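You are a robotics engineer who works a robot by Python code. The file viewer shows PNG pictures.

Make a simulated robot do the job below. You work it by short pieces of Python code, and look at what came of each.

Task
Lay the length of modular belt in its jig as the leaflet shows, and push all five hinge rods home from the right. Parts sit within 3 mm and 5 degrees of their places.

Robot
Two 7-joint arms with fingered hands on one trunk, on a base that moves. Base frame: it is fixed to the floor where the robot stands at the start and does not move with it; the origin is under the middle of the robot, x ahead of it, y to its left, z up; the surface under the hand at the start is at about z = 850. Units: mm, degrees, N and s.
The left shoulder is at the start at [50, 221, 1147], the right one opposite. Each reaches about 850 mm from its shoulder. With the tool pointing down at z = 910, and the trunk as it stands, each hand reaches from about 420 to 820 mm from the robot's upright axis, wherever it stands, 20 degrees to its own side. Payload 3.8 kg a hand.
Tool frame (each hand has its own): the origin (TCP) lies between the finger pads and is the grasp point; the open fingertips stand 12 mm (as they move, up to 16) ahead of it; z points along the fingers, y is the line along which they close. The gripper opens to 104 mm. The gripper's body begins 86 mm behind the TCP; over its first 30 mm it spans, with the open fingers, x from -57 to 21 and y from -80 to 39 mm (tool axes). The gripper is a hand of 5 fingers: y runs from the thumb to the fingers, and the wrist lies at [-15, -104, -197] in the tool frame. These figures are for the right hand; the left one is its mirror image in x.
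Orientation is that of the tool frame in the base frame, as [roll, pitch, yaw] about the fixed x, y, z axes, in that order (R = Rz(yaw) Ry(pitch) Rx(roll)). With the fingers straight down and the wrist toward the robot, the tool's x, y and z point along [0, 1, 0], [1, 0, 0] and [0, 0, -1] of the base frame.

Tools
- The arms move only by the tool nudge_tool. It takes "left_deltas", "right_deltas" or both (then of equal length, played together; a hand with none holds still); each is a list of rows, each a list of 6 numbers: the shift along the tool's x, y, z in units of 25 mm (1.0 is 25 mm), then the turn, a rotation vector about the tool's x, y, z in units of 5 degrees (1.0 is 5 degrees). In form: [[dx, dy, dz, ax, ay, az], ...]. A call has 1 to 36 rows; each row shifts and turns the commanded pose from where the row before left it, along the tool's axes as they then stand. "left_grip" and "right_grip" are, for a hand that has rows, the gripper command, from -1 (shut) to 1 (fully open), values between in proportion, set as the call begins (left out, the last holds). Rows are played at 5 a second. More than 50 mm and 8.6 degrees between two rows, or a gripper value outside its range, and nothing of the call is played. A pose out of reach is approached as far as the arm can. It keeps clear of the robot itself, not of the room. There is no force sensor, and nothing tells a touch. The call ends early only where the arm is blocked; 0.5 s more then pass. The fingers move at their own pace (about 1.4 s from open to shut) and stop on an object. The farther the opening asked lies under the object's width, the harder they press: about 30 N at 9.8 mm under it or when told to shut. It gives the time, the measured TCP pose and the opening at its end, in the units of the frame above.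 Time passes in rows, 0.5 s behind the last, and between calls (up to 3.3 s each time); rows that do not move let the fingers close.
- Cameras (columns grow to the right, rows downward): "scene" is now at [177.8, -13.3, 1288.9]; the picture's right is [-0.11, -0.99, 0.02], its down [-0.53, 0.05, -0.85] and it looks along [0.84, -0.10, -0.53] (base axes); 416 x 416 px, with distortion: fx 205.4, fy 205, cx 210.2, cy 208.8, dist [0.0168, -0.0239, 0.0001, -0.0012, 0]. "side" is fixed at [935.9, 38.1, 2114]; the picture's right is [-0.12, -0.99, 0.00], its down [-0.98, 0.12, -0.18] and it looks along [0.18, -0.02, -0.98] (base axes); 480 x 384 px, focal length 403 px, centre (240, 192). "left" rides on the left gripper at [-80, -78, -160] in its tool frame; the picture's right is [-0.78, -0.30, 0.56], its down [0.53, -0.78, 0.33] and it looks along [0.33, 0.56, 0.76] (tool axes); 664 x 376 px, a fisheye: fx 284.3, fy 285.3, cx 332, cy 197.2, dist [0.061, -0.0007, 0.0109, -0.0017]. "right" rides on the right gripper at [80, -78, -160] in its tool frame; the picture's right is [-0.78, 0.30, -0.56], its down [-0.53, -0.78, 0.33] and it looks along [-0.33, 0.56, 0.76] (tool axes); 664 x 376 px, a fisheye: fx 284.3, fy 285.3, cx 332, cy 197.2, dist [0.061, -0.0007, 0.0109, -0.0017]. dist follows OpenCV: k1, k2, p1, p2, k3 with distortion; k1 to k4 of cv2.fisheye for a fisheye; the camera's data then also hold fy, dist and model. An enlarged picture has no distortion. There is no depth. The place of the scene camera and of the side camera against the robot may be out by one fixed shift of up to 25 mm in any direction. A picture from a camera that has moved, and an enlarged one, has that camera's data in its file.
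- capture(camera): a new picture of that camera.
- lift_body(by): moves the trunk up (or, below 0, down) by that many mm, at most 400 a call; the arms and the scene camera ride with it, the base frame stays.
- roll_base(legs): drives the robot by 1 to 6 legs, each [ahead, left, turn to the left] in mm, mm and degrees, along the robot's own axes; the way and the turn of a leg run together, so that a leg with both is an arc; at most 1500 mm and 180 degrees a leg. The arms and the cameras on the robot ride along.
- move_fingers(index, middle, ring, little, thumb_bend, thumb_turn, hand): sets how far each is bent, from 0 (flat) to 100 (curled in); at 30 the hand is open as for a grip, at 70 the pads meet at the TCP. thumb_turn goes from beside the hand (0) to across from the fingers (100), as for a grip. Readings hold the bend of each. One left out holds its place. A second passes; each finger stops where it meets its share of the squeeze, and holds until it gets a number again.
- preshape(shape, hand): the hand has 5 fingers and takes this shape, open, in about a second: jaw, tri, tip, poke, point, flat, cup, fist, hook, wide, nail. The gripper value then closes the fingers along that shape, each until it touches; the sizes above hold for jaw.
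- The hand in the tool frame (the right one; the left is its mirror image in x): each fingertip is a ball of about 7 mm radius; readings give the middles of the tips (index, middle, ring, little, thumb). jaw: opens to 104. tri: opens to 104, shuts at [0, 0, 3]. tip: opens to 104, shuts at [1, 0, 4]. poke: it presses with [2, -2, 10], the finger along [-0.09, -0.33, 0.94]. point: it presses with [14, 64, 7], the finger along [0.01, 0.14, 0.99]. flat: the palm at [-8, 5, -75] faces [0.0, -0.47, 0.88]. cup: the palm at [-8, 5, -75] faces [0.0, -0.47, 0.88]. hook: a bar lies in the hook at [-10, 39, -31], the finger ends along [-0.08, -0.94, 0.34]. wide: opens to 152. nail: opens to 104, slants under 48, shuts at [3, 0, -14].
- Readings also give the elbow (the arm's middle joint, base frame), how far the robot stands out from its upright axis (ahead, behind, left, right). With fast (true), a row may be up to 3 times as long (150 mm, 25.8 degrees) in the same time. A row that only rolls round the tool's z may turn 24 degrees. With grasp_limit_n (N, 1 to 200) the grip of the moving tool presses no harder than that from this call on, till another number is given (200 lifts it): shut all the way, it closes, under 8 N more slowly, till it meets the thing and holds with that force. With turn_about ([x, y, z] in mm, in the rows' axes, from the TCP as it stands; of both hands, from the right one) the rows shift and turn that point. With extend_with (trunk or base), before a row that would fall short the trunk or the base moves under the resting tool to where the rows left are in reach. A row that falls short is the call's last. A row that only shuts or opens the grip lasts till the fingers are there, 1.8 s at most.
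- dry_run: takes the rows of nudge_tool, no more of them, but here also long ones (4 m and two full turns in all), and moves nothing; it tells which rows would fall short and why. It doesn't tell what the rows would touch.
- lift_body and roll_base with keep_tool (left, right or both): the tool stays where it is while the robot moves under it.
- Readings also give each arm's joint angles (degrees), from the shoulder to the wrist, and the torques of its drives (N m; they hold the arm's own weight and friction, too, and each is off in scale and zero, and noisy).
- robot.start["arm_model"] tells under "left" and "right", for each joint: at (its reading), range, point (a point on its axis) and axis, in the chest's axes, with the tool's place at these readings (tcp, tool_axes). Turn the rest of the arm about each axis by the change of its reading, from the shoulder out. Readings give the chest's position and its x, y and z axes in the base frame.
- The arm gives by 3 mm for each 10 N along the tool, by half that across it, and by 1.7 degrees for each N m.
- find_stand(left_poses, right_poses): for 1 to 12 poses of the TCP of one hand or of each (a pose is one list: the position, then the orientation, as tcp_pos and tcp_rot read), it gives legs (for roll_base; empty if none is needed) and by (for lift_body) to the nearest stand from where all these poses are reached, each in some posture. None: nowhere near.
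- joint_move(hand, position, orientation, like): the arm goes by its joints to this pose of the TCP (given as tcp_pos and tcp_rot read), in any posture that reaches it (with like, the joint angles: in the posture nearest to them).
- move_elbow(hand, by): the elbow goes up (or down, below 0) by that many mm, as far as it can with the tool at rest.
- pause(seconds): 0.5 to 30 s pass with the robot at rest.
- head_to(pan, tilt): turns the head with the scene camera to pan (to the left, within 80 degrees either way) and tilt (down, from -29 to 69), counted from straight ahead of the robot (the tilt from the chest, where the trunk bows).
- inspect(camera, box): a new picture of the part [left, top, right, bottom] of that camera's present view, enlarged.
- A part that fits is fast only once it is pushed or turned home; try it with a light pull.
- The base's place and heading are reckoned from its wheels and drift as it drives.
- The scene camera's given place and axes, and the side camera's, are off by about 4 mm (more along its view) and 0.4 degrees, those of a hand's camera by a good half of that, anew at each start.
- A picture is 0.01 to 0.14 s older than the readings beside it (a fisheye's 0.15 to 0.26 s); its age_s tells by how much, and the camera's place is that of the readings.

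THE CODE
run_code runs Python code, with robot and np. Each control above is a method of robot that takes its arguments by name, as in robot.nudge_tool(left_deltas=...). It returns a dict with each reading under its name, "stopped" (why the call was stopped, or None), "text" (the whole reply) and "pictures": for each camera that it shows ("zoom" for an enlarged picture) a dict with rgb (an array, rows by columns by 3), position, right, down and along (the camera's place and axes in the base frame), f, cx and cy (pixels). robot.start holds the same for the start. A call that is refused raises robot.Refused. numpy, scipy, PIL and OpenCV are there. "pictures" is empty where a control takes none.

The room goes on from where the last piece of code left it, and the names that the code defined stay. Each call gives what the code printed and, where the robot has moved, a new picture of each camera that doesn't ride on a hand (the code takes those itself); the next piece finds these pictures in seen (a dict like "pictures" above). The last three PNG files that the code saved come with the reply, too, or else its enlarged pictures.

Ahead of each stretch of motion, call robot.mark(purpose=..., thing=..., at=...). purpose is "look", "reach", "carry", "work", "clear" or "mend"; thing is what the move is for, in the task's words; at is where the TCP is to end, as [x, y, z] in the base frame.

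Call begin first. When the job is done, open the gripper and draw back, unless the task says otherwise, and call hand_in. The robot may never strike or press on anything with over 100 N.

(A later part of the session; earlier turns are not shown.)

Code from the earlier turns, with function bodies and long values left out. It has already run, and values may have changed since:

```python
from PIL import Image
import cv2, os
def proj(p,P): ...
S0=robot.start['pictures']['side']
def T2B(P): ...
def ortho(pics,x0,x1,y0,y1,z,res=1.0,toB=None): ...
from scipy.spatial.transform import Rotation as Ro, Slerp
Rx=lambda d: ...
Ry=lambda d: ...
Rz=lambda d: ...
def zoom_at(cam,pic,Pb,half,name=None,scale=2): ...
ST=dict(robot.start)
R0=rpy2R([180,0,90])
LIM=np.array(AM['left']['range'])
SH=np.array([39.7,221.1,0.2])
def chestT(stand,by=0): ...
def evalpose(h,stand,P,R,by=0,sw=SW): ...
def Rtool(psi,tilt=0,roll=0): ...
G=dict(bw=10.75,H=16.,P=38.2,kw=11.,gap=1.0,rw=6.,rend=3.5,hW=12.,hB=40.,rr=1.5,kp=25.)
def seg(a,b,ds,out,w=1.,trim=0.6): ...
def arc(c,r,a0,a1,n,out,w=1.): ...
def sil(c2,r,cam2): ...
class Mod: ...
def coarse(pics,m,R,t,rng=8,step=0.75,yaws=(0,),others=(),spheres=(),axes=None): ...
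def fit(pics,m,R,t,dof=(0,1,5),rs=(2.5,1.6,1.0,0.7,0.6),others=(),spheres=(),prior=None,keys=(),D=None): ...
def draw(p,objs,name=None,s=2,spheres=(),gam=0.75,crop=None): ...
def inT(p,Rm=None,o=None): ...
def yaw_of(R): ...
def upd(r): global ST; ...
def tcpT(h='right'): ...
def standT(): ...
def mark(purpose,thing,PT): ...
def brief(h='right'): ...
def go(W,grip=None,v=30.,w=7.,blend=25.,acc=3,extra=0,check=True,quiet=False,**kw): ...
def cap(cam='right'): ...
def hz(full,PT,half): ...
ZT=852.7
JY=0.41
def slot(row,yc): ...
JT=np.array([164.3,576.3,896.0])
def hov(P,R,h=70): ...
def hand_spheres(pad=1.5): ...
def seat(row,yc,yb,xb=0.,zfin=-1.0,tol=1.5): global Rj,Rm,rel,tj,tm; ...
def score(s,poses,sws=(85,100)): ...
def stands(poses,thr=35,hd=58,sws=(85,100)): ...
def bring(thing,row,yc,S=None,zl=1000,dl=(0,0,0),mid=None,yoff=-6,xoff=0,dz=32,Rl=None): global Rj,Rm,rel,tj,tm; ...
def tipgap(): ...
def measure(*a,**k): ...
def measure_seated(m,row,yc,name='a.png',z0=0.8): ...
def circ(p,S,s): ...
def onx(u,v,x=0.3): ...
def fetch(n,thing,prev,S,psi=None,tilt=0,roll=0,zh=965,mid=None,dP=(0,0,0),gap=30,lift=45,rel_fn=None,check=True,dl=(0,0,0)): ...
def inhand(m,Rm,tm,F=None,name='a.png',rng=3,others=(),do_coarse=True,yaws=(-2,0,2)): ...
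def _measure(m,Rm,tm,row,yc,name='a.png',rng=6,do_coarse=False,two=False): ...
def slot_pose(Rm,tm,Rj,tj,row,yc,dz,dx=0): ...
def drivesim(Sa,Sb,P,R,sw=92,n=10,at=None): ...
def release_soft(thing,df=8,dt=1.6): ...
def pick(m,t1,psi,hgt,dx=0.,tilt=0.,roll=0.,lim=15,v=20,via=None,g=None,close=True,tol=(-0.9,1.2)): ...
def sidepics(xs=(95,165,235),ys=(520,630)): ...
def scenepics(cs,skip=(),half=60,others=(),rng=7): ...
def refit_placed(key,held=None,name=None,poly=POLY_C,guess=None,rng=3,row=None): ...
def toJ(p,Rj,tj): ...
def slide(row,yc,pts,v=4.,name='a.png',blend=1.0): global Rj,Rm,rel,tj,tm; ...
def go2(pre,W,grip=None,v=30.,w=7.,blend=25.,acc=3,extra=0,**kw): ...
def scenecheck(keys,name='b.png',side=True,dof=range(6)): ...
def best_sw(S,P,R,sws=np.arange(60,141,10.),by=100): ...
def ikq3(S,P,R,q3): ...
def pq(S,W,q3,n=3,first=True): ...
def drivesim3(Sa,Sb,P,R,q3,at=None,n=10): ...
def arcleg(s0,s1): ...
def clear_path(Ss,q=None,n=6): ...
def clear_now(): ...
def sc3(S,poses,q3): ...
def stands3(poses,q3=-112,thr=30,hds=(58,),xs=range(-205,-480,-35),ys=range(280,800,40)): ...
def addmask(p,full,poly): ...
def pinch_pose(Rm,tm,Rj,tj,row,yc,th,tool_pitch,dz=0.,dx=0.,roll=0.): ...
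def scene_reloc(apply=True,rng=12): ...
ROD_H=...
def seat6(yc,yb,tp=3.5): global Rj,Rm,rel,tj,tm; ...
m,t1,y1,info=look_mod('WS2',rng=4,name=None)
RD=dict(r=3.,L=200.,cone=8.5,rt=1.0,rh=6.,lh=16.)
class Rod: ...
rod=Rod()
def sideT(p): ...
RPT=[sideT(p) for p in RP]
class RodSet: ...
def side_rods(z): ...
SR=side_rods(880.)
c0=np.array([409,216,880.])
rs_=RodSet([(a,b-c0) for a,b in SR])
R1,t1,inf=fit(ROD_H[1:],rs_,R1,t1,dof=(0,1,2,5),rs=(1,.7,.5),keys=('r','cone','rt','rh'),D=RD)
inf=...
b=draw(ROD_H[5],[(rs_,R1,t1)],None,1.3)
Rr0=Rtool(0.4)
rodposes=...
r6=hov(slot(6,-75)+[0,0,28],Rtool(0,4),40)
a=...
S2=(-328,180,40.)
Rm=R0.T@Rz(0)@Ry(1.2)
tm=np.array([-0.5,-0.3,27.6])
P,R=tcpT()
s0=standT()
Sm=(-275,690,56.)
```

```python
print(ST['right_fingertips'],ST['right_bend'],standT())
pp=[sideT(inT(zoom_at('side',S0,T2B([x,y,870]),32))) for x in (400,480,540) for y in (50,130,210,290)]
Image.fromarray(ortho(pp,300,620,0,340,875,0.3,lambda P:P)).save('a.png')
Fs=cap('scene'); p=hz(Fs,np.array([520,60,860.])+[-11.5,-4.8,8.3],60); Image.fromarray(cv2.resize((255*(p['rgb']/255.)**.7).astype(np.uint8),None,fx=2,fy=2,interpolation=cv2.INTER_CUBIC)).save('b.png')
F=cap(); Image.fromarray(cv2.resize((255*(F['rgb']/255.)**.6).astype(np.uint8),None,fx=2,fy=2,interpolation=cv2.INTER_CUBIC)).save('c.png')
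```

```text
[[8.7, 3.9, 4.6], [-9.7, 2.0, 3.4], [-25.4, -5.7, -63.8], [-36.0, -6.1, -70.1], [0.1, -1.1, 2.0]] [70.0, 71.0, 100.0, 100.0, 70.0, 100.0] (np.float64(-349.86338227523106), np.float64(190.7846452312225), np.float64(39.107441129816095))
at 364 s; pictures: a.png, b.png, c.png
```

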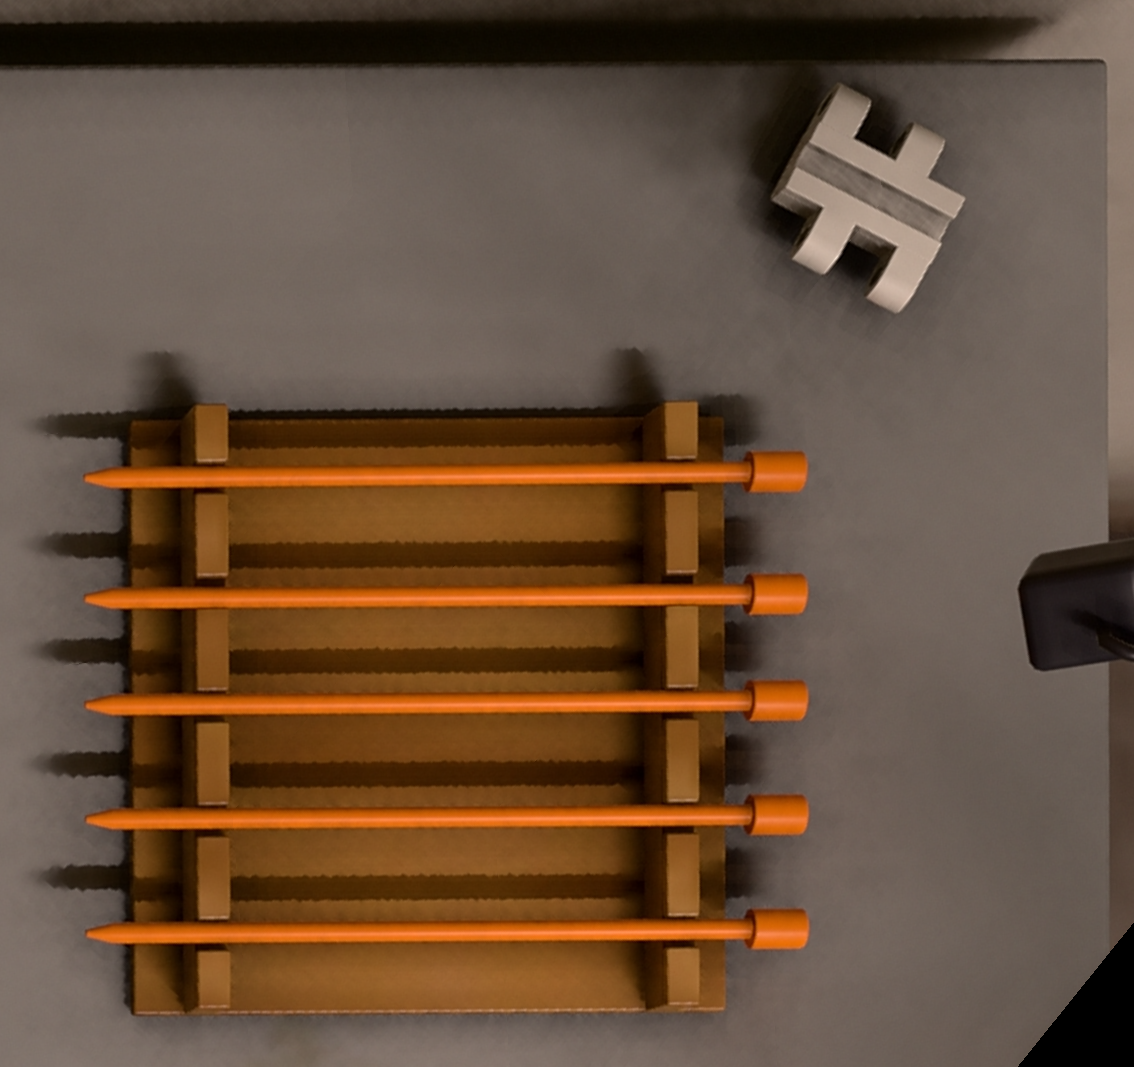

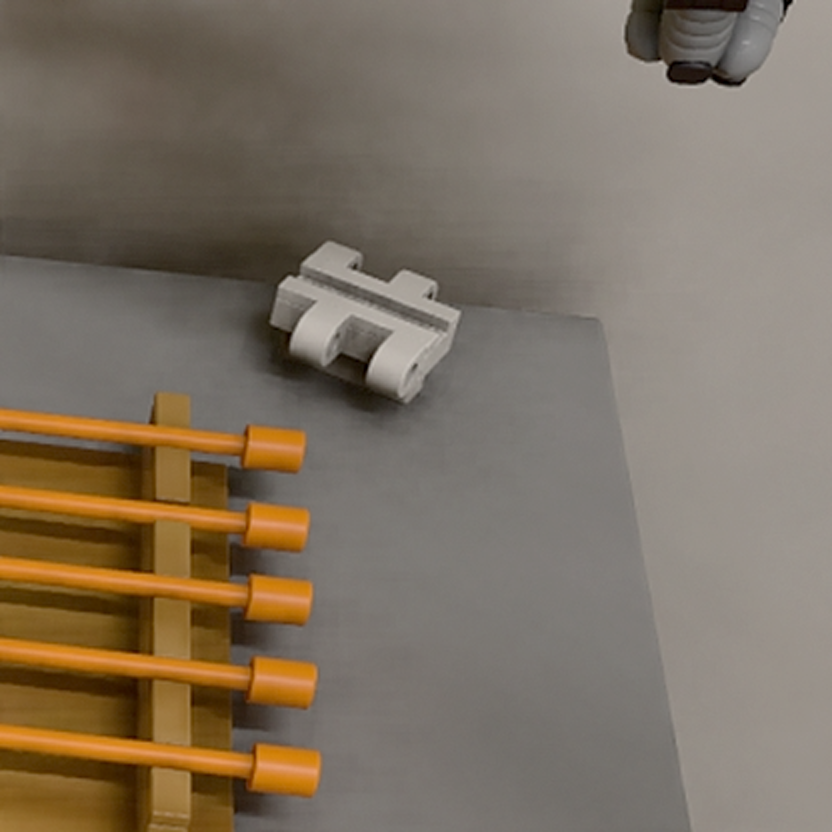

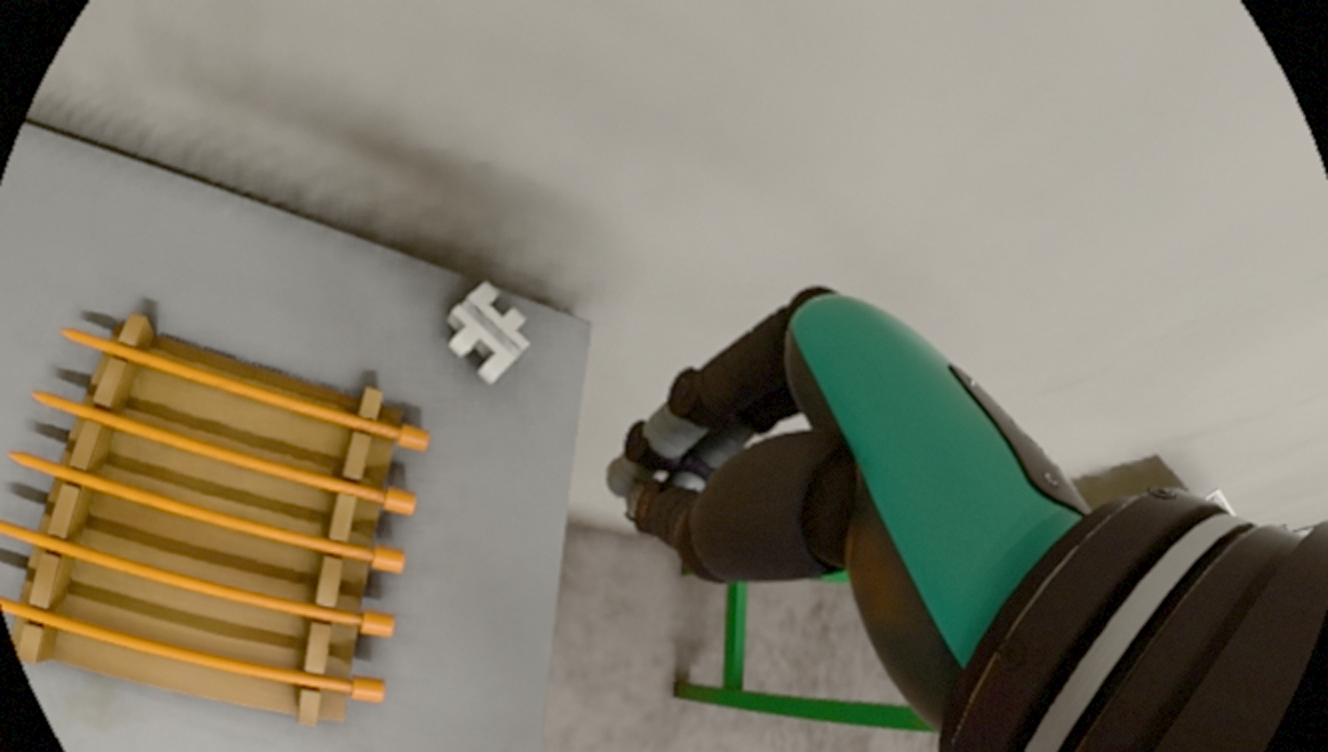

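```python
import inspect, types
names=[k for k,v in globals().items() if isinstance(v,(types.FunctionType,type)) and not k.startswith('_')]
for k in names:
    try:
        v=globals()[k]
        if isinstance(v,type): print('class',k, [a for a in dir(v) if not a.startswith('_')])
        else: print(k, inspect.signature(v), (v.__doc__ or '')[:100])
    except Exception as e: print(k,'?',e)
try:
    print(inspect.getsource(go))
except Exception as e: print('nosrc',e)
brief()
```

```text
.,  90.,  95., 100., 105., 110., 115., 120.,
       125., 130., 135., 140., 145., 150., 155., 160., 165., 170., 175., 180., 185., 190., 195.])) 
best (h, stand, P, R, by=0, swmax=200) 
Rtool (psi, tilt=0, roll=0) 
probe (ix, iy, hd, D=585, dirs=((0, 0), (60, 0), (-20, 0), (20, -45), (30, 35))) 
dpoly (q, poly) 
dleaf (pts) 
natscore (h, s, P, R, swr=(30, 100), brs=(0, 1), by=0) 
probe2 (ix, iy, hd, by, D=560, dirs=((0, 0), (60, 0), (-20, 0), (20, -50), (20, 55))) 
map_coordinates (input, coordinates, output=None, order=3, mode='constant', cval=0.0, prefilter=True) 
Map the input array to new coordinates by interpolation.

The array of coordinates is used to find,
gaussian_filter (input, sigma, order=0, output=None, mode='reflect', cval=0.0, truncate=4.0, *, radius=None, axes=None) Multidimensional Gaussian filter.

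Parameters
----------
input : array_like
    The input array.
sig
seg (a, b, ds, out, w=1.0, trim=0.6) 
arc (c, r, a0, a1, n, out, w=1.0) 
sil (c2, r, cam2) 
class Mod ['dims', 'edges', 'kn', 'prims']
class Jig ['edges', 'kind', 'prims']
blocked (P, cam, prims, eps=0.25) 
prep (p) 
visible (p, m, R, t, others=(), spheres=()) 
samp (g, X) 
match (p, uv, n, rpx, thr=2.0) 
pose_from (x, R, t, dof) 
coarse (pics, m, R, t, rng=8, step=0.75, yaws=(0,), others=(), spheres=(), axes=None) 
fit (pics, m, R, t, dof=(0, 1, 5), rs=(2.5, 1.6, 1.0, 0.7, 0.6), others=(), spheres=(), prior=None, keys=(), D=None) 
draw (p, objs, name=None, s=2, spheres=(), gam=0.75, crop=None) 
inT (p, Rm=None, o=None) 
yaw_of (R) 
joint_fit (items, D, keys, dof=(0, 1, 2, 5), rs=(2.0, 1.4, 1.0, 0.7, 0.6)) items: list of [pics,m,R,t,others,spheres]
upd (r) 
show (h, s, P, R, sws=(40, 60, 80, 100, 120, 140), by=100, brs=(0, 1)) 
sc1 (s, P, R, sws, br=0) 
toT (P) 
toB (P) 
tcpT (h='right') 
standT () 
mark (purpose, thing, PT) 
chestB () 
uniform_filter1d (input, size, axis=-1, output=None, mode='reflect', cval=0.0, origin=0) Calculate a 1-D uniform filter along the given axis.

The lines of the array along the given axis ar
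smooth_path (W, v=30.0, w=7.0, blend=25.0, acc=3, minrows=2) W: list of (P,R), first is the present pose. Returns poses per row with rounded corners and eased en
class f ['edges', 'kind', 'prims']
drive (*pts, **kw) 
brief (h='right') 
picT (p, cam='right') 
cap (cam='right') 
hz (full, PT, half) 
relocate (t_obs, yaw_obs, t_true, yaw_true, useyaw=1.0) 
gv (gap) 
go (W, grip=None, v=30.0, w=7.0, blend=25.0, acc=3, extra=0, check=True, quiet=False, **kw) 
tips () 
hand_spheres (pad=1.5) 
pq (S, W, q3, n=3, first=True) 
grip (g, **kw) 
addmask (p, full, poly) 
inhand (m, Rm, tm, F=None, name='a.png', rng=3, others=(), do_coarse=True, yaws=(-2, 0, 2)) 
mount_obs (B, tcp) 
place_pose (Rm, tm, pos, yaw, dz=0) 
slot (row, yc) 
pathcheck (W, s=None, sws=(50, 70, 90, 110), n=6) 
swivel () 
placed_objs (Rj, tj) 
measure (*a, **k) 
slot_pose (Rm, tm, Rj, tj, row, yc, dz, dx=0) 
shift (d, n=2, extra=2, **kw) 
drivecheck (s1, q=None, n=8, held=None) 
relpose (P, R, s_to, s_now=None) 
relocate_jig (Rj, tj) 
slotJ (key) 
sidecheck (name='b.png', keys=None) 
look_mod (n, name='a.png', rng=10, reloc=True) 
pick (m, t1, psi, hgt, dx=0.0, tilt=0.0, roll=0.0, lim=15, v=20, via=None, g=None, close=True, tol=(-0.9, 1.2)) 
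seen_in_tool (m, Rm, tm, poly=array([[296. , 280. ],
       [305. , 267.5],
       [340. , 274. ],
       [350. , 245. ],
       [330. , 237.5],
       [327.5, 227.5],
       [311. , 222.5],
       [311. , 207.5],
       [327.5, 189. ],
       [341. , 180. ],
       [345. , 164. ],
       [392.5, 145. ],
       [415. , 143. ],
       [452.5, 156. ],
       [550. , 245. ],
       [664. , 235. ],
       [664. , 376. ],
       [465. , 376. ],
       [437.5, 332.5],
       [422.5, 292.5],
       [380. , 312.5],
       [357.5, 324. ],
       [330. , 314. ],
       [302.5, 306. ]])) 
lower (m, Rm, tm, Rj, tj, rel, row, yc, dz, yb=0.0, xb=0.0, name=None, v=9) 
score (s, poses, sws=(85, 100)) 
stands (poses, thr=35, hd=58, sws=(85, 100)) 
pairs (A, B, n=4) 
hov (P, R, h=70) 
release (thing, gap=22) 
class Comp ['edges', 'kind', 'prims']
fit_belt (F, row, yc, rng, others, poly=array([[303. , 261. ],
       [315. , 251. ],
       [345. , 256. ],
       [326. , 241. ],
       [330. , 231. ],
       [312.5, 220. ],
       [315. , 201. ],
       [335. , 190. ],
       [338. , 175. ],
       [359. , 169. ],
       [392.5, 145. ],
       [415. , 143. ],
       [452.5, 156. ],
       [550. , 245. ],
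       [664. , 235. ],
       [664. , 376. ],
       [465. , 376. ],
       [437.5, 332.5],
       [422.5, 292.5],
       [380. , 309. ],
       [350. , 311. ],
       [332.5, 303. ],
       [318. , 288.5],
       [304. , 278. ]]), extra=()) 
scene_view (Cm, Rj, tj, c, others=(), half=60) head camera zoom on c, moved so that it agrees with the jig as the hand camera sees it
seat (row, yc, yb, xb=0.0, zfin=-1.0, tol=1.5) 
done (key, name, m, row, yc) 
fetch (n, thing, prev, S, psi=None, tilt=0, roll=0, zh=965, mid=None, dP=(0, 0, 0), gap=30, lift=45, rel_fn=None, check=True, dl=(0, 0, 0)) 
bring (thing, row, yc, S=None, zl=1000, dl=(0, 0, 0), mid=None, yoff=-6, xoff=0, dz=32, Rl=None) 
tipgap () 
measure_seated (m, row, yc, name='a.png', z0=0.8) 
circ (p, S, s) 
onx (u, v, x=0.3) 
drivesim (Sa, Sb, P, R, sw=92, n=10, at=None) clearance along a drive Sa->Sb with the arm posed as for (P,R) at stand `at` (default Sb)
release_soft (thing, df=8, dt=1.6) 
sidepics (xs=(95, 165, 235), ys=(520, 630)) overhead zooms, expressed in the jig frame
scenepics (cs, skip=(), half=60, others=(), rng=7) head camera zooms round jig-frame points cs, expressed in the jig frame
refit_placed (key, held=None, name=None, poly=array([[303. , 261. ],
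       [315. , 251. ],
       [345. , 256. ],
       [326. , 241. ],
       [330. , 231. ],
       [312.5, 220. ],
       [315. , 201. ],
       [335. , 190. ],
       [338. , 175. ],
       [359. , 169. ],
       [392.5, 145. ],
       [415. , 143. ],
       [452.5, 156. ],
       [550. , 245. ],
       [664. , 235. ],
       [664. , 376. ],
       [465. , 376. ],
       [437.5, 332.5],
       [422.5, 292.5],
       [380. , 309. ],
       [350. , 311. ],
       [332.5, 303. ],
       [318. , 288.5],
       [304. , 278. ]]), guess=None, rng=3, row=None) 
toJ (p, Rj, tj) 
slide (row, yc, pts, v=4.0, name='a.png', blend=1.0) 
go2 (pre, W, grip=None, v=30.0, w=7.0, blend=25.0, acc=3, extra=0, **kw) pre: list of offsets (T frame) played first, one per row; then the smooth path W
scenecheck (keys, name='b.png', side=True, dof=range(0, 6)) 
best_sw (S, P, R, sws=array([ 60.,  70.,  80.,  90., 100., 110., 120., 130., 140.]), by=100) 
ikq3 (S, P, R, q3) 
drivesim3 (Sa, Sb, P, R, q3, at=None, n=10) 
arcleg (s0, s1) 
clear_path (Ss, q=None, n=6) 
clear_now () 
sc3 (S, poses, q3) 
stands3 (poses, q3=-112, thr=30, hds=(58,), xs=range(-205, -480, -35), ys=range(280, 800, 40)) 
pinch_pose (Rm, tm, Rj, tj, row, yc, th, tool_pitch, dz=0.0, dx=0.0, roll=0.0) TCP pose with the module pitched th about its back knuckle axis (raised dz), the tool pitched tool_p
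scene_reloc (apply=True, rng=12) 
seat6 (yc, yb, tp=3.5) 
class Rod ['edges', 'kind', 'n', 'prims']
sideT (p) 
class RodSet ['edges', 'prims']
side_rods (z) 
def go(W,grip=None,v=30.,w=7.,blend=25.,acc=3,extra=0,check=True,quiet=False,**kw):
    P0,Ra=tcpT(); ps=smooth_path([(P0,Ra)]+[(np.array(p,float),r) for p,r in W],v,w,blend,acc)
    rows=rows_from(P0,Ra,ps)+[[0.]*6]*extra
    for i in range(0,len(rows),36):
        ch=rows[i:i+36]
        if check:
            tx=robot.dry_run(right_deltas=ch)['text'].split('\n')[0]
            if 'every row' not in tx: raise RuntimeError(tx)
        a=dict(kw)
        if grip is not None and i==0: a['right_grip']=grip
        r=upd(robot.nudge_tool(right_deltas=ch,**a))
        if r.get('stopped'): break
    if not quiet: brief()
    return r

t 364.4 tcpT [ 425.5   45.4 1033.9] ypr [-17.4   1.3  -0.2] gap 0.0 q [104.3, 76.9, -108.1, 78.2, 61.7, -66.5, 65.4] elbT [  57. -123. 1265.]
at 364 s; pictures: none, as the robot has not moved
```

```python
print(m.__dict__.keys(), {k:v for k,v in m.__dict__.items() if not hasattr(v,'shape') or np.size(v)<30})
F=cap(); Fs=cap('scene')
pz=hz(F,[560,79,ZT+13],60); ps=hz(Fs,[560-11.5,79-4.8,ZT+13+8],60)
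pS=sideT(inT(zoom_at('side',S0,T2B([560,79,ZT+15]),32)))
def up(im,h=600): return cv2.resize(im,(int(im.shape[1]*h/im.shape[0]),h),interpolation=cv2.INTER_CUBIC)
Image.fromarray(np.hstack([up(pz['rgb']),up(ps['rgb']),up(pS['rgb'])])).save('a.png')
Image.fromarray(np.hstack([up(F['rgb']),up(Fs['rgb'])])).save('b.png')
Image.fromarray(up(robot.capture(camera='side')['pictures']['side']['rgb'],1000)).save('c.png')
```

```text
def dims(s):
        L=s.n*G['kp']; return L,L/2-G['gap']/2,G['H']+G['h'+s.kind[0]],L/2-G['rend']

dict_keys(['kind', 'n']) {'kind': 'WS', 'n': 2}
at 364 s; pictures: a.png, b.png, c.png
```

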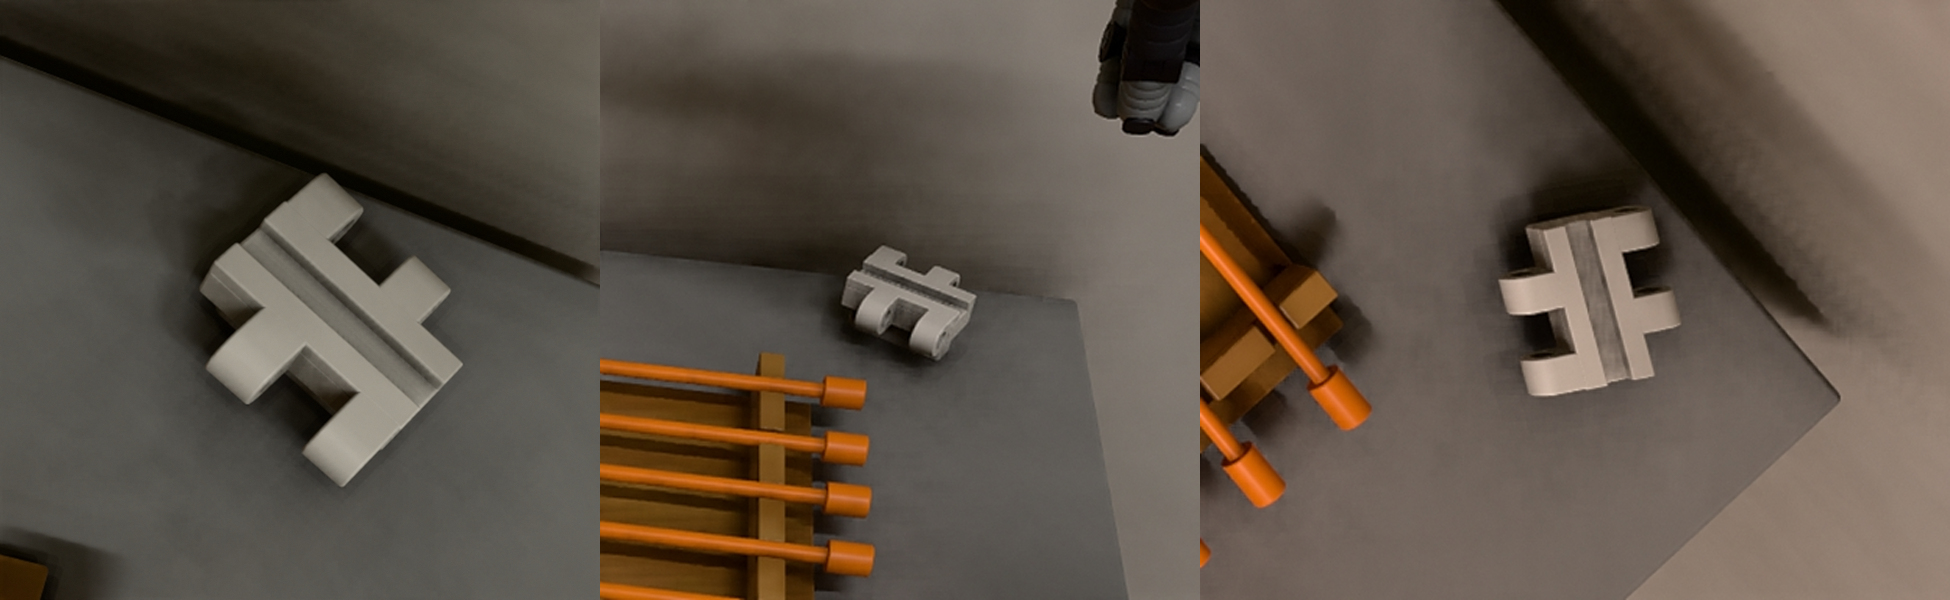

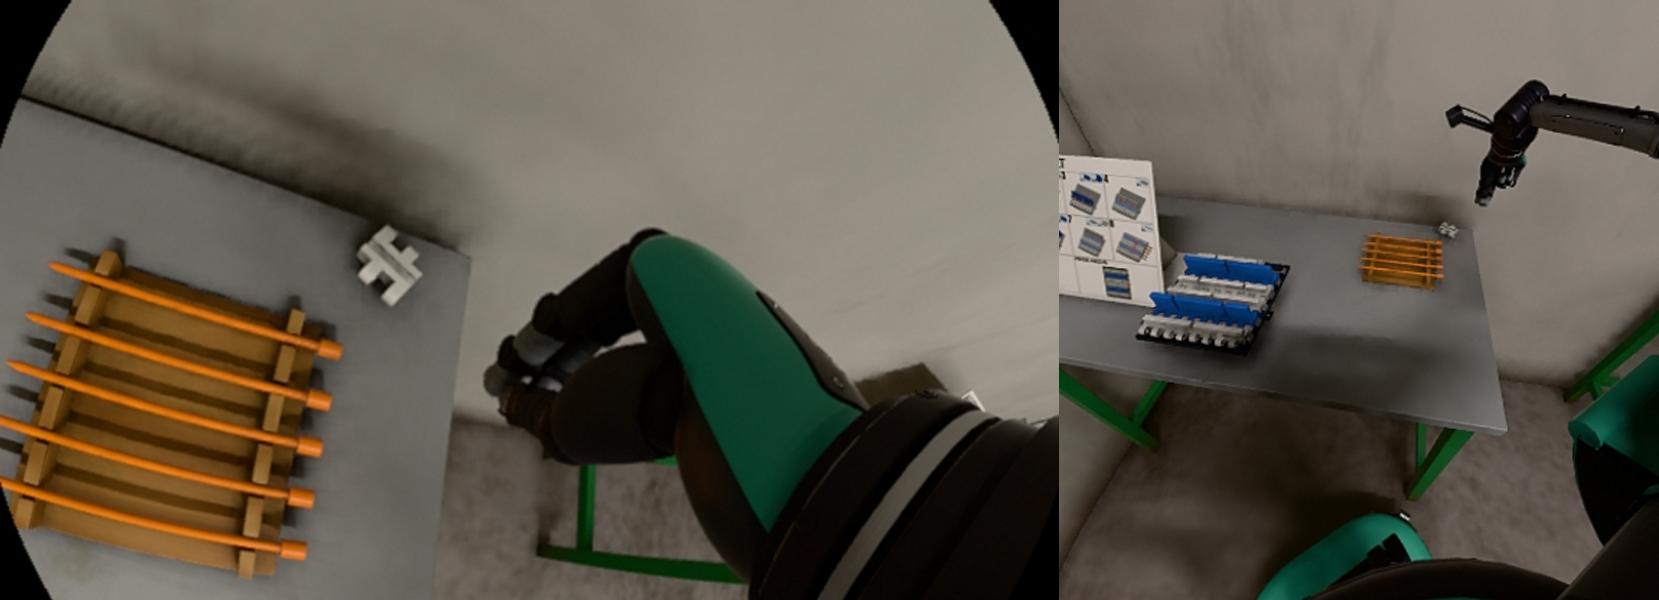

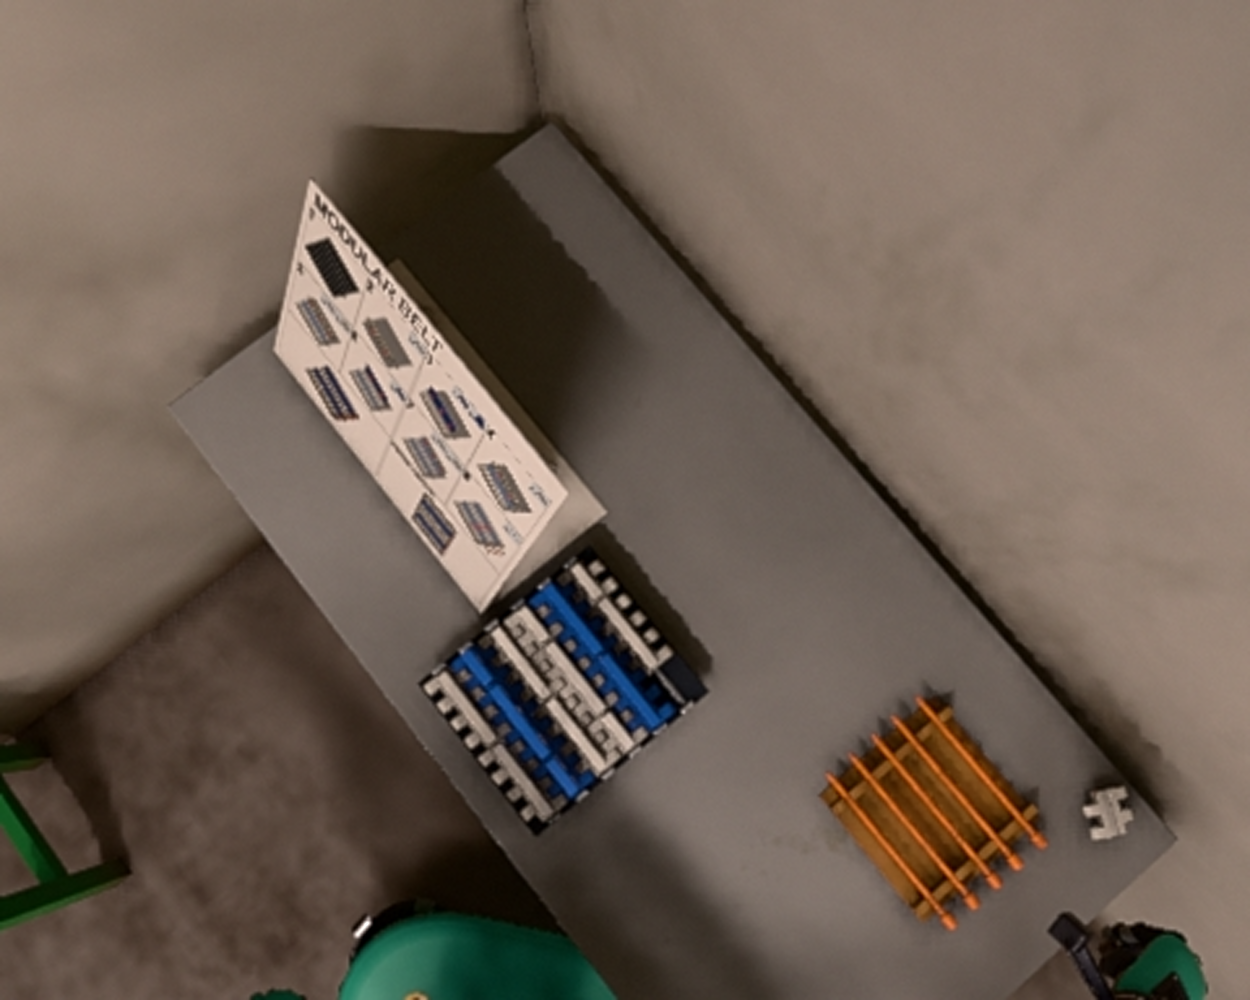

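```python
print(G); print(m.kn())
class ModU(Mod):
    "module with its underside edges (groove) for views from any side"
    def edges(s,cam):
        L,hl,top,rl=s.dims(); H=G['H']; r=H/2; bw=G['bw']; hp=G['P']/2; k=G['kw']/2; o=[]
        for sx,y in s.kn():
            for sy in (-1,1):
                yy=y+sy*k
                arc((sx*hp,yy,r),r,-90 if sx>0 else 90,90 if sx>0 else 270,12,o)
                seg((sx*bw,yy,H),(sx*hp,yy,H),4,o); seg((sx*bw,yy,0),(sx*hp,yy,0),4,o)
            for a in sil(np.array([sx*hp,r]),r,cam[[0,2]]):
                ca=np.cos(a); w=1. if ca*sx>0 else 0.
                if ca*sx<=0: a=np.pi/2*np.sign(np.sin(a))
                seg((sx*hp+r*np.cos(a),y-k,r+r*np.sin(a)),(sx*hp+r*np.cos(a),y+k,r+r*np.sin(a)),5,o,w)
            y0=y+sx*k; y1=np.clip(y+sx*(G['kp']-k),-hl,hl)
            seg((sx*bw,y0,H),(sx*bw,y1,H),6,o); seg((sx*bw,y0,0),(sx*bw,y1,0),6,o)
        for sy in (-1,1):
            seg((-bw,sy*hl,H),(bw,sy*hl,H),9,o); seg((sy*bw,sy*hl,0),(sy*bw,sy*hl,H),7,o)
            seg((-bw,sy*hl,0),(-G['gw'],sy*hl,0),4,o); seg((bw,sy*hl,0),(G['gw'],sy*hl,0),4,o)
            seg((sy*G['gw'],-hl,0),(sy*G['gw'],hl,0),14,o,0.6)
        rr=G['rr']; rw=G['rw']; nl=s.n*9; nv=5
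        for sx in (-1,1):
            c=np.array([sx*(rw-rr),top-rr]); A=[a for a in sil(c,rr,cam[[0,2]]) if np.cos(a)*sx>=0 and np.sin(a)>=0]
            a=A[0] if A else np.arctan2(1,sx); q=c+rr*np.array([np.cos(a),np.sin(a)])
            seg((q[0],-rl+rr,q[1]),(q[0],rl-rr,q[1]),nl,o,1. if A else 0.)
            c=np.array([sx*(rl-rr),top-rr]); A=[a for a in sil(c,rr,cam[[1,2]]) if np.cos(a)*sx>=0 and np.sin(a)>=0]
            a=A[0] if A else np.arctan2(1,sx); q=c+rr*np.array([np.cos(a),np.sin(a)])
            seg((-rw+rr,q[0],q[1]),(rw-rr,q[0],q[1]),4,o,1. if A else 0.)
            seg((sx*rw,-rl+rr,H),(sx*rw,rl-rr,H),nl,o,0.4)
            for sy in (-1,1):
                c=np.array([sx*(rw-rr),sy*(rl-rr)]); A=[a for a in sil(c,rr,cam[[0,1]]) if np.cos(a)*sx>=0 and np.sin(a)*sy>=0]
                a=A[0] if A else np.arctan2(sy,sx); q=c+(rr+0.0)*np.array([np.cos(a),np.sin(a)])
                seg((q[0],q[1],H+1),(q[0],q[1],top-rr),nv,o,1. if A else 0.)
        return np.concatenate(o)
G['gw']=4.5
mu=ModU('WS')
out=[];ims=[]
for nm,p,o in (('hand',pz,np.zeros(3)),('scene',ps,np.array([-11.5,-4.8,8.3])),('side',pS,np.zeros(3))):
    R,t=coarse([p],mu,Rz(-26)@Ry(180),np.array([560,79,ZT+26.3])+o,rng=12,step=1,yaws=range(-8,9,2))
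    R,t,info=fit([p],mu,R,t,dof=(0,1,5),rs=(3,2,1.4,1,.7))
    R2,t2,info2=fit([p],mu,R,t,dof=range(6),rs=(1.4,1,.7,.6),prior=(.1,.1,.3,.02,.02,.02))
    print(nm,(t-o).round(1),round(yaw_of(R@Ry(180)),1),info,'| 6dof',(t2-o).round(1),Ro.from_matrix(R2@Ry(180)).as_euler('ZYX',degrees=True).round(1),info2)
    ims.append(up(draw(p,[(mu,R2,t2)],None,1.5),640))
Image.fromarray(np.hstack([im[:,:660] if im.shape[1]<700 else im[:,70:730] for im in ims])).save('a.png')
```

```text
{'bw': 11.3, 'H': 13.0, 'P': 38.9, 'kw': 11.1, 'gap': 0.56, 'rw': 5.85, 'rend': 3.4, 'hW': 13.3, 'hB': 36.4, 'rr': 1.5, 'kp': 25.0}
[(-1, 18.75), (-1, -6.25), (1, -18.75), (1, 6.25)]
hand [553.9  77.  879. ] -28.4 {'n': 233, 'used': 233, 'med': 0.139, 'inl': 0.87} | 6dof [554.9  76.6 877. ] [-28.3   0.2   0.2] {'n': 234, 'used': 234, 'med': 0.073, 'inl': 0.89}
scene [549.8  77.9 879. ] -27.9 {'n': 248, 'used': 241, 'med': 0.317, 'inl': 0.52} | 6dof [559.1  76.1 873.2] [-27.7   0.1   0.1] {'n': 247, 'used': 240, 'med': 0.16, 'inl': 0.68}
side [561.2  79.  879. ] -27.9 {'n': 231, 'used': 225, 'med': 0.168, 'inl': 0.75} | 6dof [560.1  80.4 883. ] [-27.6   0.1   1.6] {'n': 231, 'used': 225, 'med': 0.145, 'inl': 0.84}
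at 364 s; pictures: a.png
```

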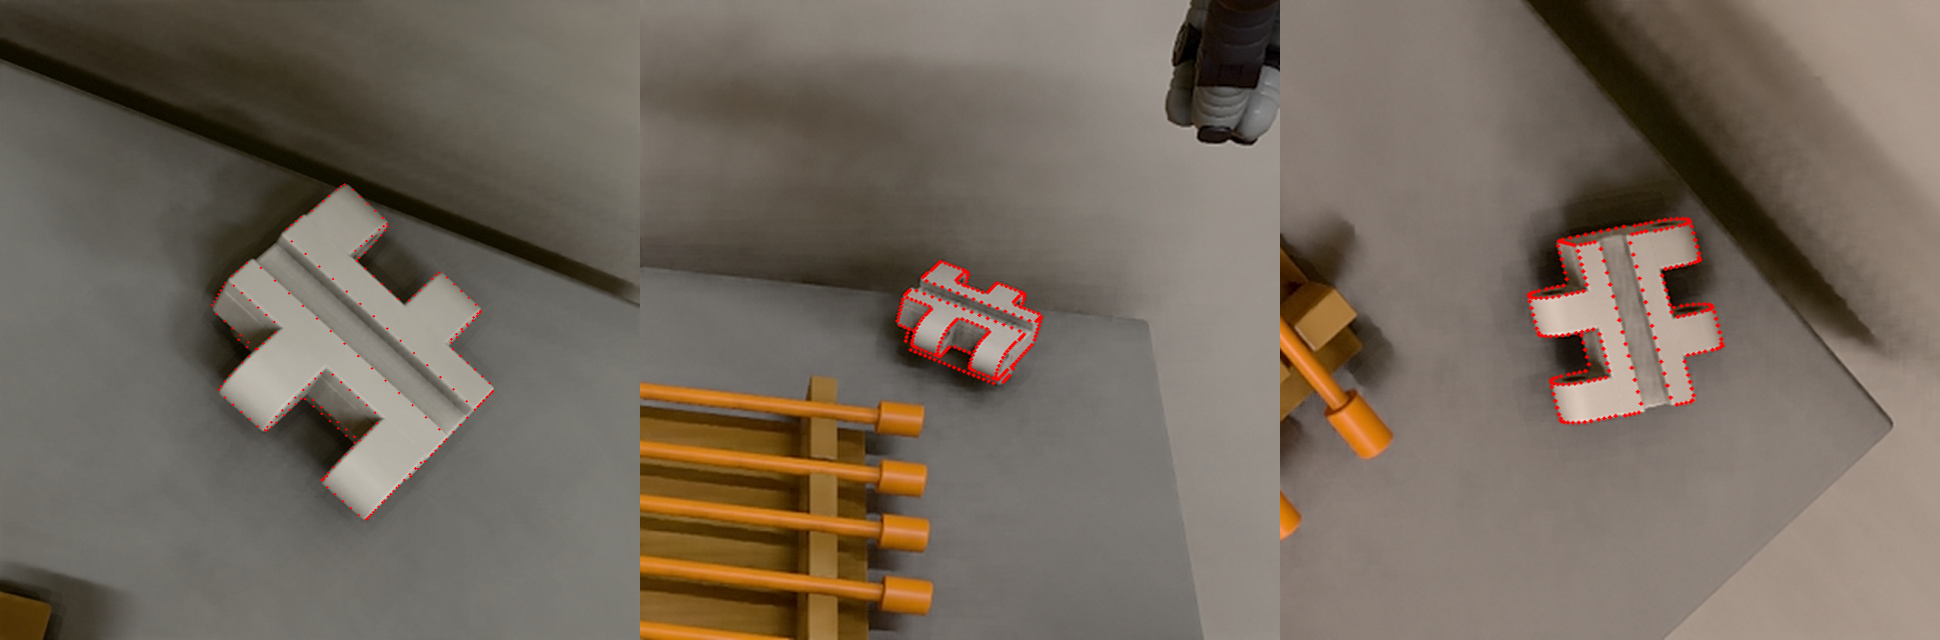

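```python
P,R=tcpT(); print(ST['right_fingertips'],ST['right_bend']); print(LIM)
o=np.array([-11.5,-4.8,8.3])
c=P+R@[30,-60,-130]
p1=hz(Fs,c+o,150); p2=sideT(inT(zoom_at('side',S0,T2B(c),75)))
def ov(p,o,s=2):
    im=(255*(p['rgb']/255.)**0.6).astype(np.uint8); im=cv2.resize(im,None,fx=s,fy=s,interpolation=cv2.INTER_CUBIC)
    for q,r in hand_spheres(0)+[(P+R@[80,-78,-160],25)]:
        uv=proj(p,q+o)[0]*s; d=(q+o-p['position'])@p['along']; cv2.circle(im,(int(uv[0]),int(uv[1])),int(r*p['f']/d*s),(255,255,0),1)
    return im
Image.fromarray(np.hstack([up(ov(p1,o),850),up(ov(p2,0*o),850)])).save('a.png')
S=standT(); print(S)
def Rp(psi,phi): return Rz(psi)@Rx(-phi)@R0   # phi>0: hand leans to its camera side
for phi in (0,20,30,40,45,50):
    Rr=Rp(61.8,phi); print(phi,(Rr@[0,0,-1]).round(2))
    for q3 in (-110,-80,-50):
        e=ikq3(S,[555,77,875],Rr,q3); print('   ',None if e is None else (e['q'].round(0),e['sw'],round(e['jm']),round(e['dw']),e['E'].round(0)))
```

```text
[[8.7, 3.9, 4.6], [-9.7, 2.0, 3.4], [-25.4, -5.7, -63.8], [-36.0, -6.1, -70.1], [0.1, -1.1, 2.0]] [70.0, 71.0, 100.0, 100.0, 70.0, 100.0]
[[ -66.  170.]
 [ -23.  147.]
 [-147.  147.]
 [   2.  144.]
 [-164.  164.]
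 [-115.  115.]
 [-172.  172.]]
(np.float64(-349.86338227523106), np.float64(190.7846452312225), np.float64(39.107441129816095))
0 [-0. -0.  1.]
    None
    None
    None
20 [-0.3   0.16  0.94]
    None
    None
    None
30 [-0.44  0.24  0.87]
    None
    None
    None
40 [-0.57  0.3   0.77]
    None
    None
    None
45 [-0.62  0.33  0.71]
    None
    None
    None
50 [-0.68  0.36  0.64]
    (array([  70.,   46., -110.,   23.,  176.,   -5., -122.]), np.float64(122.0), -12, 70, array([  86.,   17., 1156.]))
    (array([ 62.,  46., -79.,  23., 113.,  -8., -85.]), np.float64(96.0), 21, 70, array([  81.,   12., 1144.]))
    (array([ 56.,  44., -50.,  23.,  85., -12., -81.]), np.float64(71.0), 21, 70, array([  76.,   13., 1131.]))
at 364 s; pictures: a.png
```

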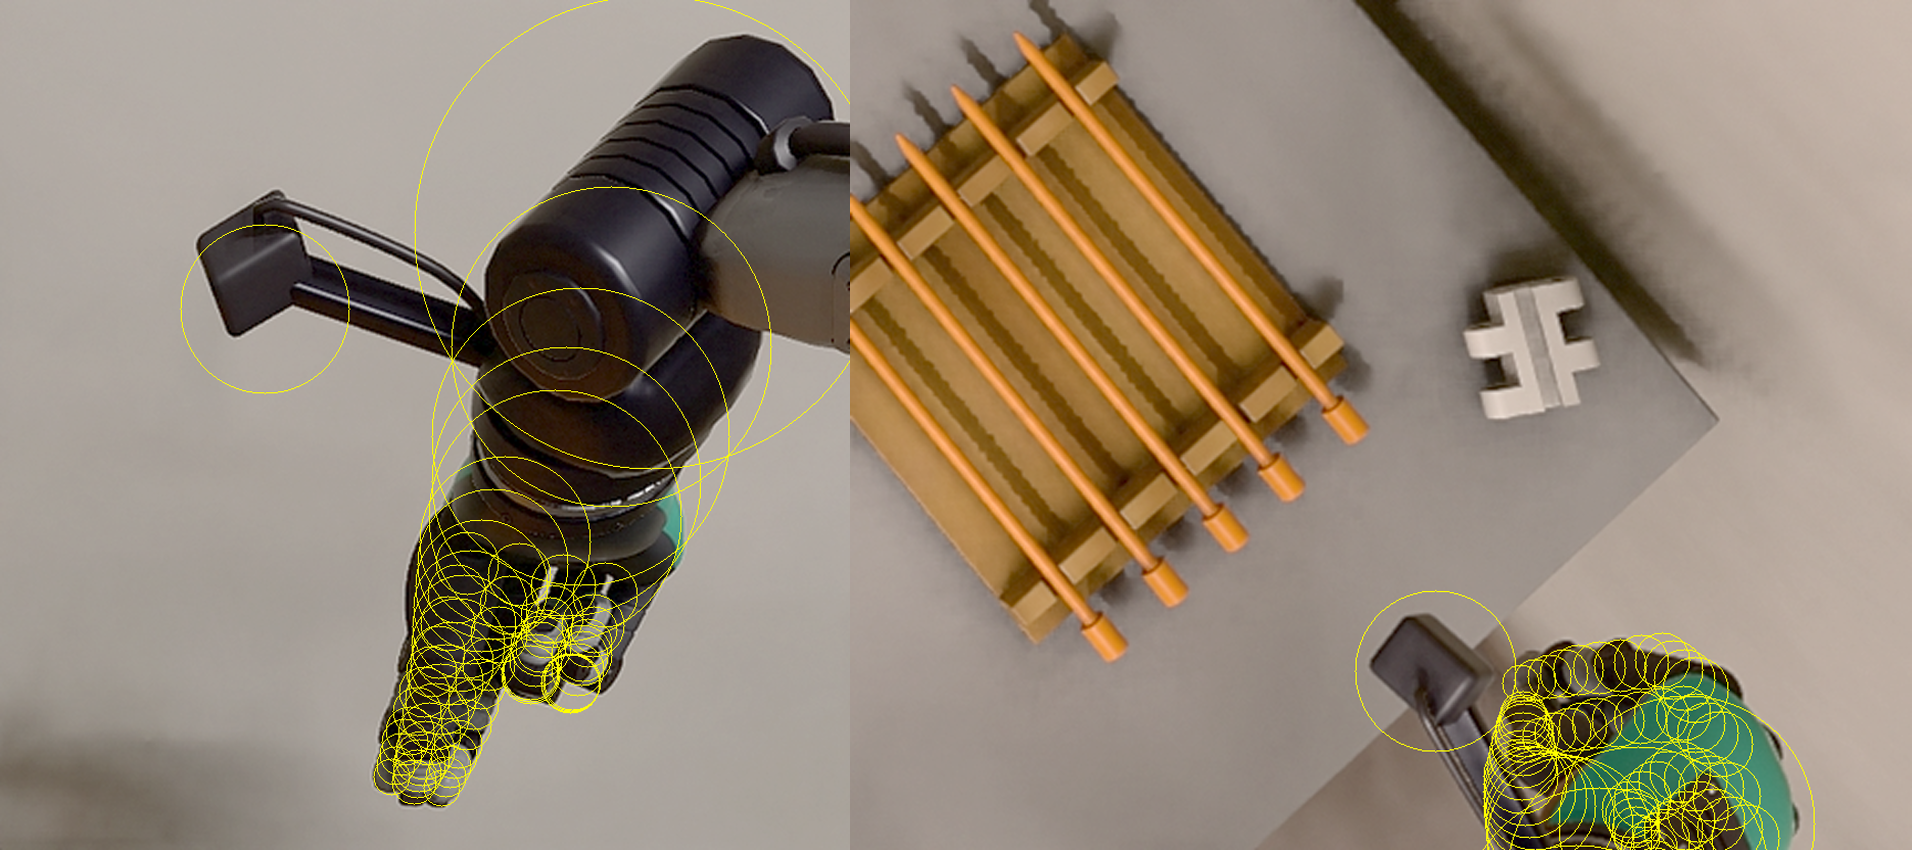

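```python
print({k:ST[k] for k in ST if 'stand' in k or 'out' in k or 'chest' in k})
def table_(S,by,P,R,sws=(20,35,50,65,80,95,110),br=0):
    e=evalpose('right',S,np.array(P,float),R,by,np.array(sws,float))
    if e is None: print('   out of reach'); return
    for i in np.where(e['br']==br)[0]: print('   sw',e['sw'][i],e['Q'][i].round(0),'jm %.0f ds %.0f'%(e['jm'][i],e['ds'][i]),e['E'][i].round(0))
Pp=[550,80,874]
for S_,by in ((standT(),100),(standT(),0),((-330,200,52),100),((-330,200,52),0),((-230,330,30),100)):
    print(np.round(S_),by,'shoulder',(chestT(S_,by)[0]+chestT(S_,by)[1]@(SH*[1,-1,1])).round(0)); table_(S_,by,Pp,Rp(61.8,47))
```

```text
{'stands out': [552.0, 388.0, 416.0, 655.0], 'chest position': [333.4, 343.2, 1257.4], 'chest axes': [[0.9385, -0.3424, -0.0449], [0.3427, 0.9394, -0.0001], [0.0422, -0.0153, 0.999]], "left joints allow a turn about the tool's z of": [20.0, -40.0], "right joints allow a turn about the tool's z of": [70.0, -90.0]}
[-350.  191.   39.] 100 shoulder [-190.   36. 1253.]
   sw 20.0 [ 50.  35.   3.  24.  45. -24. -90.] jm 22 ds 191 [  67.   29. 1112.]
   sw 35.0 [ 50.  38. -11.  24.  55. -22. -85.] jm 22 ds 197 [  69.   21. 1116.]
   sw 50.0 [ 51.  41. -27.  24.  66. -19. -81.] jm 22 ds 202 [  72.   14. 1122.]
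   sw 65.0 [ 54.  44. -43.  24.  78. -16. -78.] jm 22 ds 207 [  75.    9. 1130.]
   sw 80.0 [ 58.  46. -61.  24.  92. -13. -77.] jm 22 ds 211 [  79.    7. 1138.]
   sw 95.0 [ 62.  47. -79.  24. 109. -10. -80.] jm 22 ds 214 [  82.    7. 1147.]
   sw 110.0 [ 67.  47. -97.  24. 133.  -8. -89.] jm 22 ds 216 [  86.    9. 1155.]
[-350.  191.   39.] 0 shoulder [-170.   52. 1147.]
   sw 20.0 [ 41.  39.  11.  60.  32. -46. -69.] jm 58 ds 199 [ 61.  -3. 974.]
   sw 35.0 [ 40.  47.  -1.  60.  39. -42. -60.] jm 58 ds 218 [ 65. -31. 992.]
   sw 50.0 [ 41.  55. -15.  60.  46. -37. -52.] jm 58 ds 236 [  70.  -54. 1016.]
   sw 65.0 [ 47.  62. -33.  60.  53. -32. -44.] jm 58 ds 251 [  77.  -69. 1045.]
   sw 80.0 [ 60.  67. -57.  60.  59. -26. -36.] jm 58 ds 261 [  84.  -76. 1077.]
   sw 95.0 [ 81.  70. -89.  60.  64. -20. -27.] jm 58 ds 265 [  92.  -75. 1110.]
   sw 110.0 [ 102.   68. -122.   60.   67.  -13.  -17.] jm 25 ds 262 [  99.  -65. 1141.]
[-330  200   52] 100 shoulder [-140.   84. 1253.]
   sw 20.0 [ 16.  37.  36.  57.  37. -36. -80.] jm 55 ds 189 [  55.   26. 1041.]
   sw 35.0 [ 11.  44.  26.  57.  42. -31. -71.] jm 55 ds 210 [  60.   -2. 1056.]
   sw 50.0 [  7.  51.  16.  57.  47. -27. -61.] jm 55 ds 230 [  67.  -25. 1076.]
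   sw 65.0 [  4.  58.   5.  57.  50. -22. -50.] jm 55 ds 248 [  77.  -42. 1101.]
   sw 80.0 [  5.  66.  -9.  57.  51. -16. -37.] jm 55 ds 263 [  89.  -51. 1129.]
   sw 95.0 [ 12.  73. -28.  57.  46. -11. -18.] jm 55 ds 274 [ 102.  -52. 1158.]
   sw 110.0 [ 33.  78. -62.  57.  24.  -7.  18.] jm 55 ds 280 [ 115.  -45. 1186.]
[-330  200   52] 0 shoulder [-124.  105. 1147.]
   sw 20.0 [ 13.  41.  41.  76.  36. -51. -70.] jm 64 ds 207 [ 65.   9. 944.]
   sw 35.0 [  5.  49.  36.  76.  42. -46. -61.] jm 68 ds 231 [ 67. -28. 968.]
   sw 50.0 [ -4.  57.  31.  76.  47. -40. -52.] jm 62 ds 253 [  72.  -57. 1000.]
   sw 65.0 [-15.  66.  29.  76.  52. -33. -42.] jm 51 ds 271 [  80.  -77. 1038.]
   sw 80.0 [-29.  74.  31.  76.  55. -26. -32.] jm 37 ds 284 [  89.  -86. 1080.]
   sw 95.0 [-60.  82.  50.  76.  55. -19. -18.] jm 6 ds 291 [ 100.  -83. 1122.]
   sw 110.0 [-140.   83.  118.   76.   47.  -12.    2.] jm -74 ds 292 [ 111.  -70. 1162.]
[-230  330   30] 100 shoulder [ -97.  152. 1253.]
   sw 20.0 [ 16.  29.  24.  70.  42. -42. -88.] jm 52 ds 152 [  53.   62. 1017.]
   sw 35.0 [ 13.  38.  14.  70.  48. -36. -79.] jm 61 ds 183 [  55.   26. 1035.]
   sw 50.0 [ 11.  47.   3.  70.  53. -30. -69.] jm 68 ds 213 [  60.   -4. 1060.]
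   sw 65.0 [ 12.  56. -10.  70.  56. -23. -59.] jm 68 ds 238 [  71.  -27. 1091.]
   sw 80.0 [ 17.  64. -26.  70.  55. -16. -45.] jm 68 ds 257 [  85.  -41. 1126.]
   sw 95.0 [ 33.  71. -52.  70.  46. -10. -23.] jm 68 ds 268 [ 101.  -45. 1162.]
   sw 110.0 [ 62.  74. -93.  70.   6.  -6.  31.] jm 54 ds 272 [ 120.  -38. 1196.]
at 364 s; pictures: none, as the robot has not moved
```

```python
print(ST['text'][:1500] if 'text' in ST else ST.keys())
im=ortho([Fs],-700,500,-400,700,20,1.5,lambda P:P)
im=np.array(im); print(im.shape)
Image.fromarray((255*(np.clip(im,0,255)/255.)**0.6).astype(np.uint8)).save('a.png')
```

```text
time_s: 364.4
left_tcp_pos: [502.4, 590.4, 464.4]
left_tcp_rot: [-138.6, -5.8, 67.6]
left_finger_gap: 25.8
left_shape: jaw
left_bend: [60.0, 60.0, 60.0, 60.0, 60.0, 100.0]
left_fingertips: [[-6.0, 19.3, 5.0], [11.3, 19.7, 4.1], [27.5, 20.1, 0.7], [42.9, 23.4, -12.6], [-0.7, -21.1, 2.8]]
left_joint angles: [-4.7, 29.1, -54.3, 52.1, 19.9, -32.9, 38.5]
left_joint torques: [1.54, 4.78, 1.03, 2.29, 0.25, -0.19, 0.0]
left_elbow: [471.6, 657.7, 990.3]
right_tcp_pos: [623.3, -401.8, 1034.6]
right_tcp_rot: [-178.6, 0.2, 13.7]
right_finger_gap: 0.0
right_shape: tri
right_bend: [70.0, 71.0, 100.0, 100.0, 70.0, 100.0]
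right_fingertips: [[8.7, 3.9, 4.6], [-9.7, 2.0, 3.4], [-25.4, -5.7, -63.8], [-36.0, -6.1, -70.1], [0.1, -1.1, 2.0]]
right_joint angles: [104.3, 76.9, -108.1, 78.2, 61.7, -66.5, 65.4]
right_joint torques: [8.83, -5.02, 6.4, -0.51, -0.76, 0.09, 0.05]
right_elbow: [288.5, -170.7, 1265.1]
trunk travel left (down, up): [-329.0, 128.0]
robot x, y, heading: [348.3, 339.5, -19.9]
stands out: [552.0, 388.0, 416.0, 655.0]
chest position: [333.4, 343.2, 1257.4]
chest axes: [[0.9385, -0.3424, -0.0449], [0.3427, 0.9394, -0.0001], [0.0422, -0.0153, 0.999]]
head pan, tilt: [-30.1, 45.0]
(800, 734, 3)
at 364 s; pictures: a.png
```

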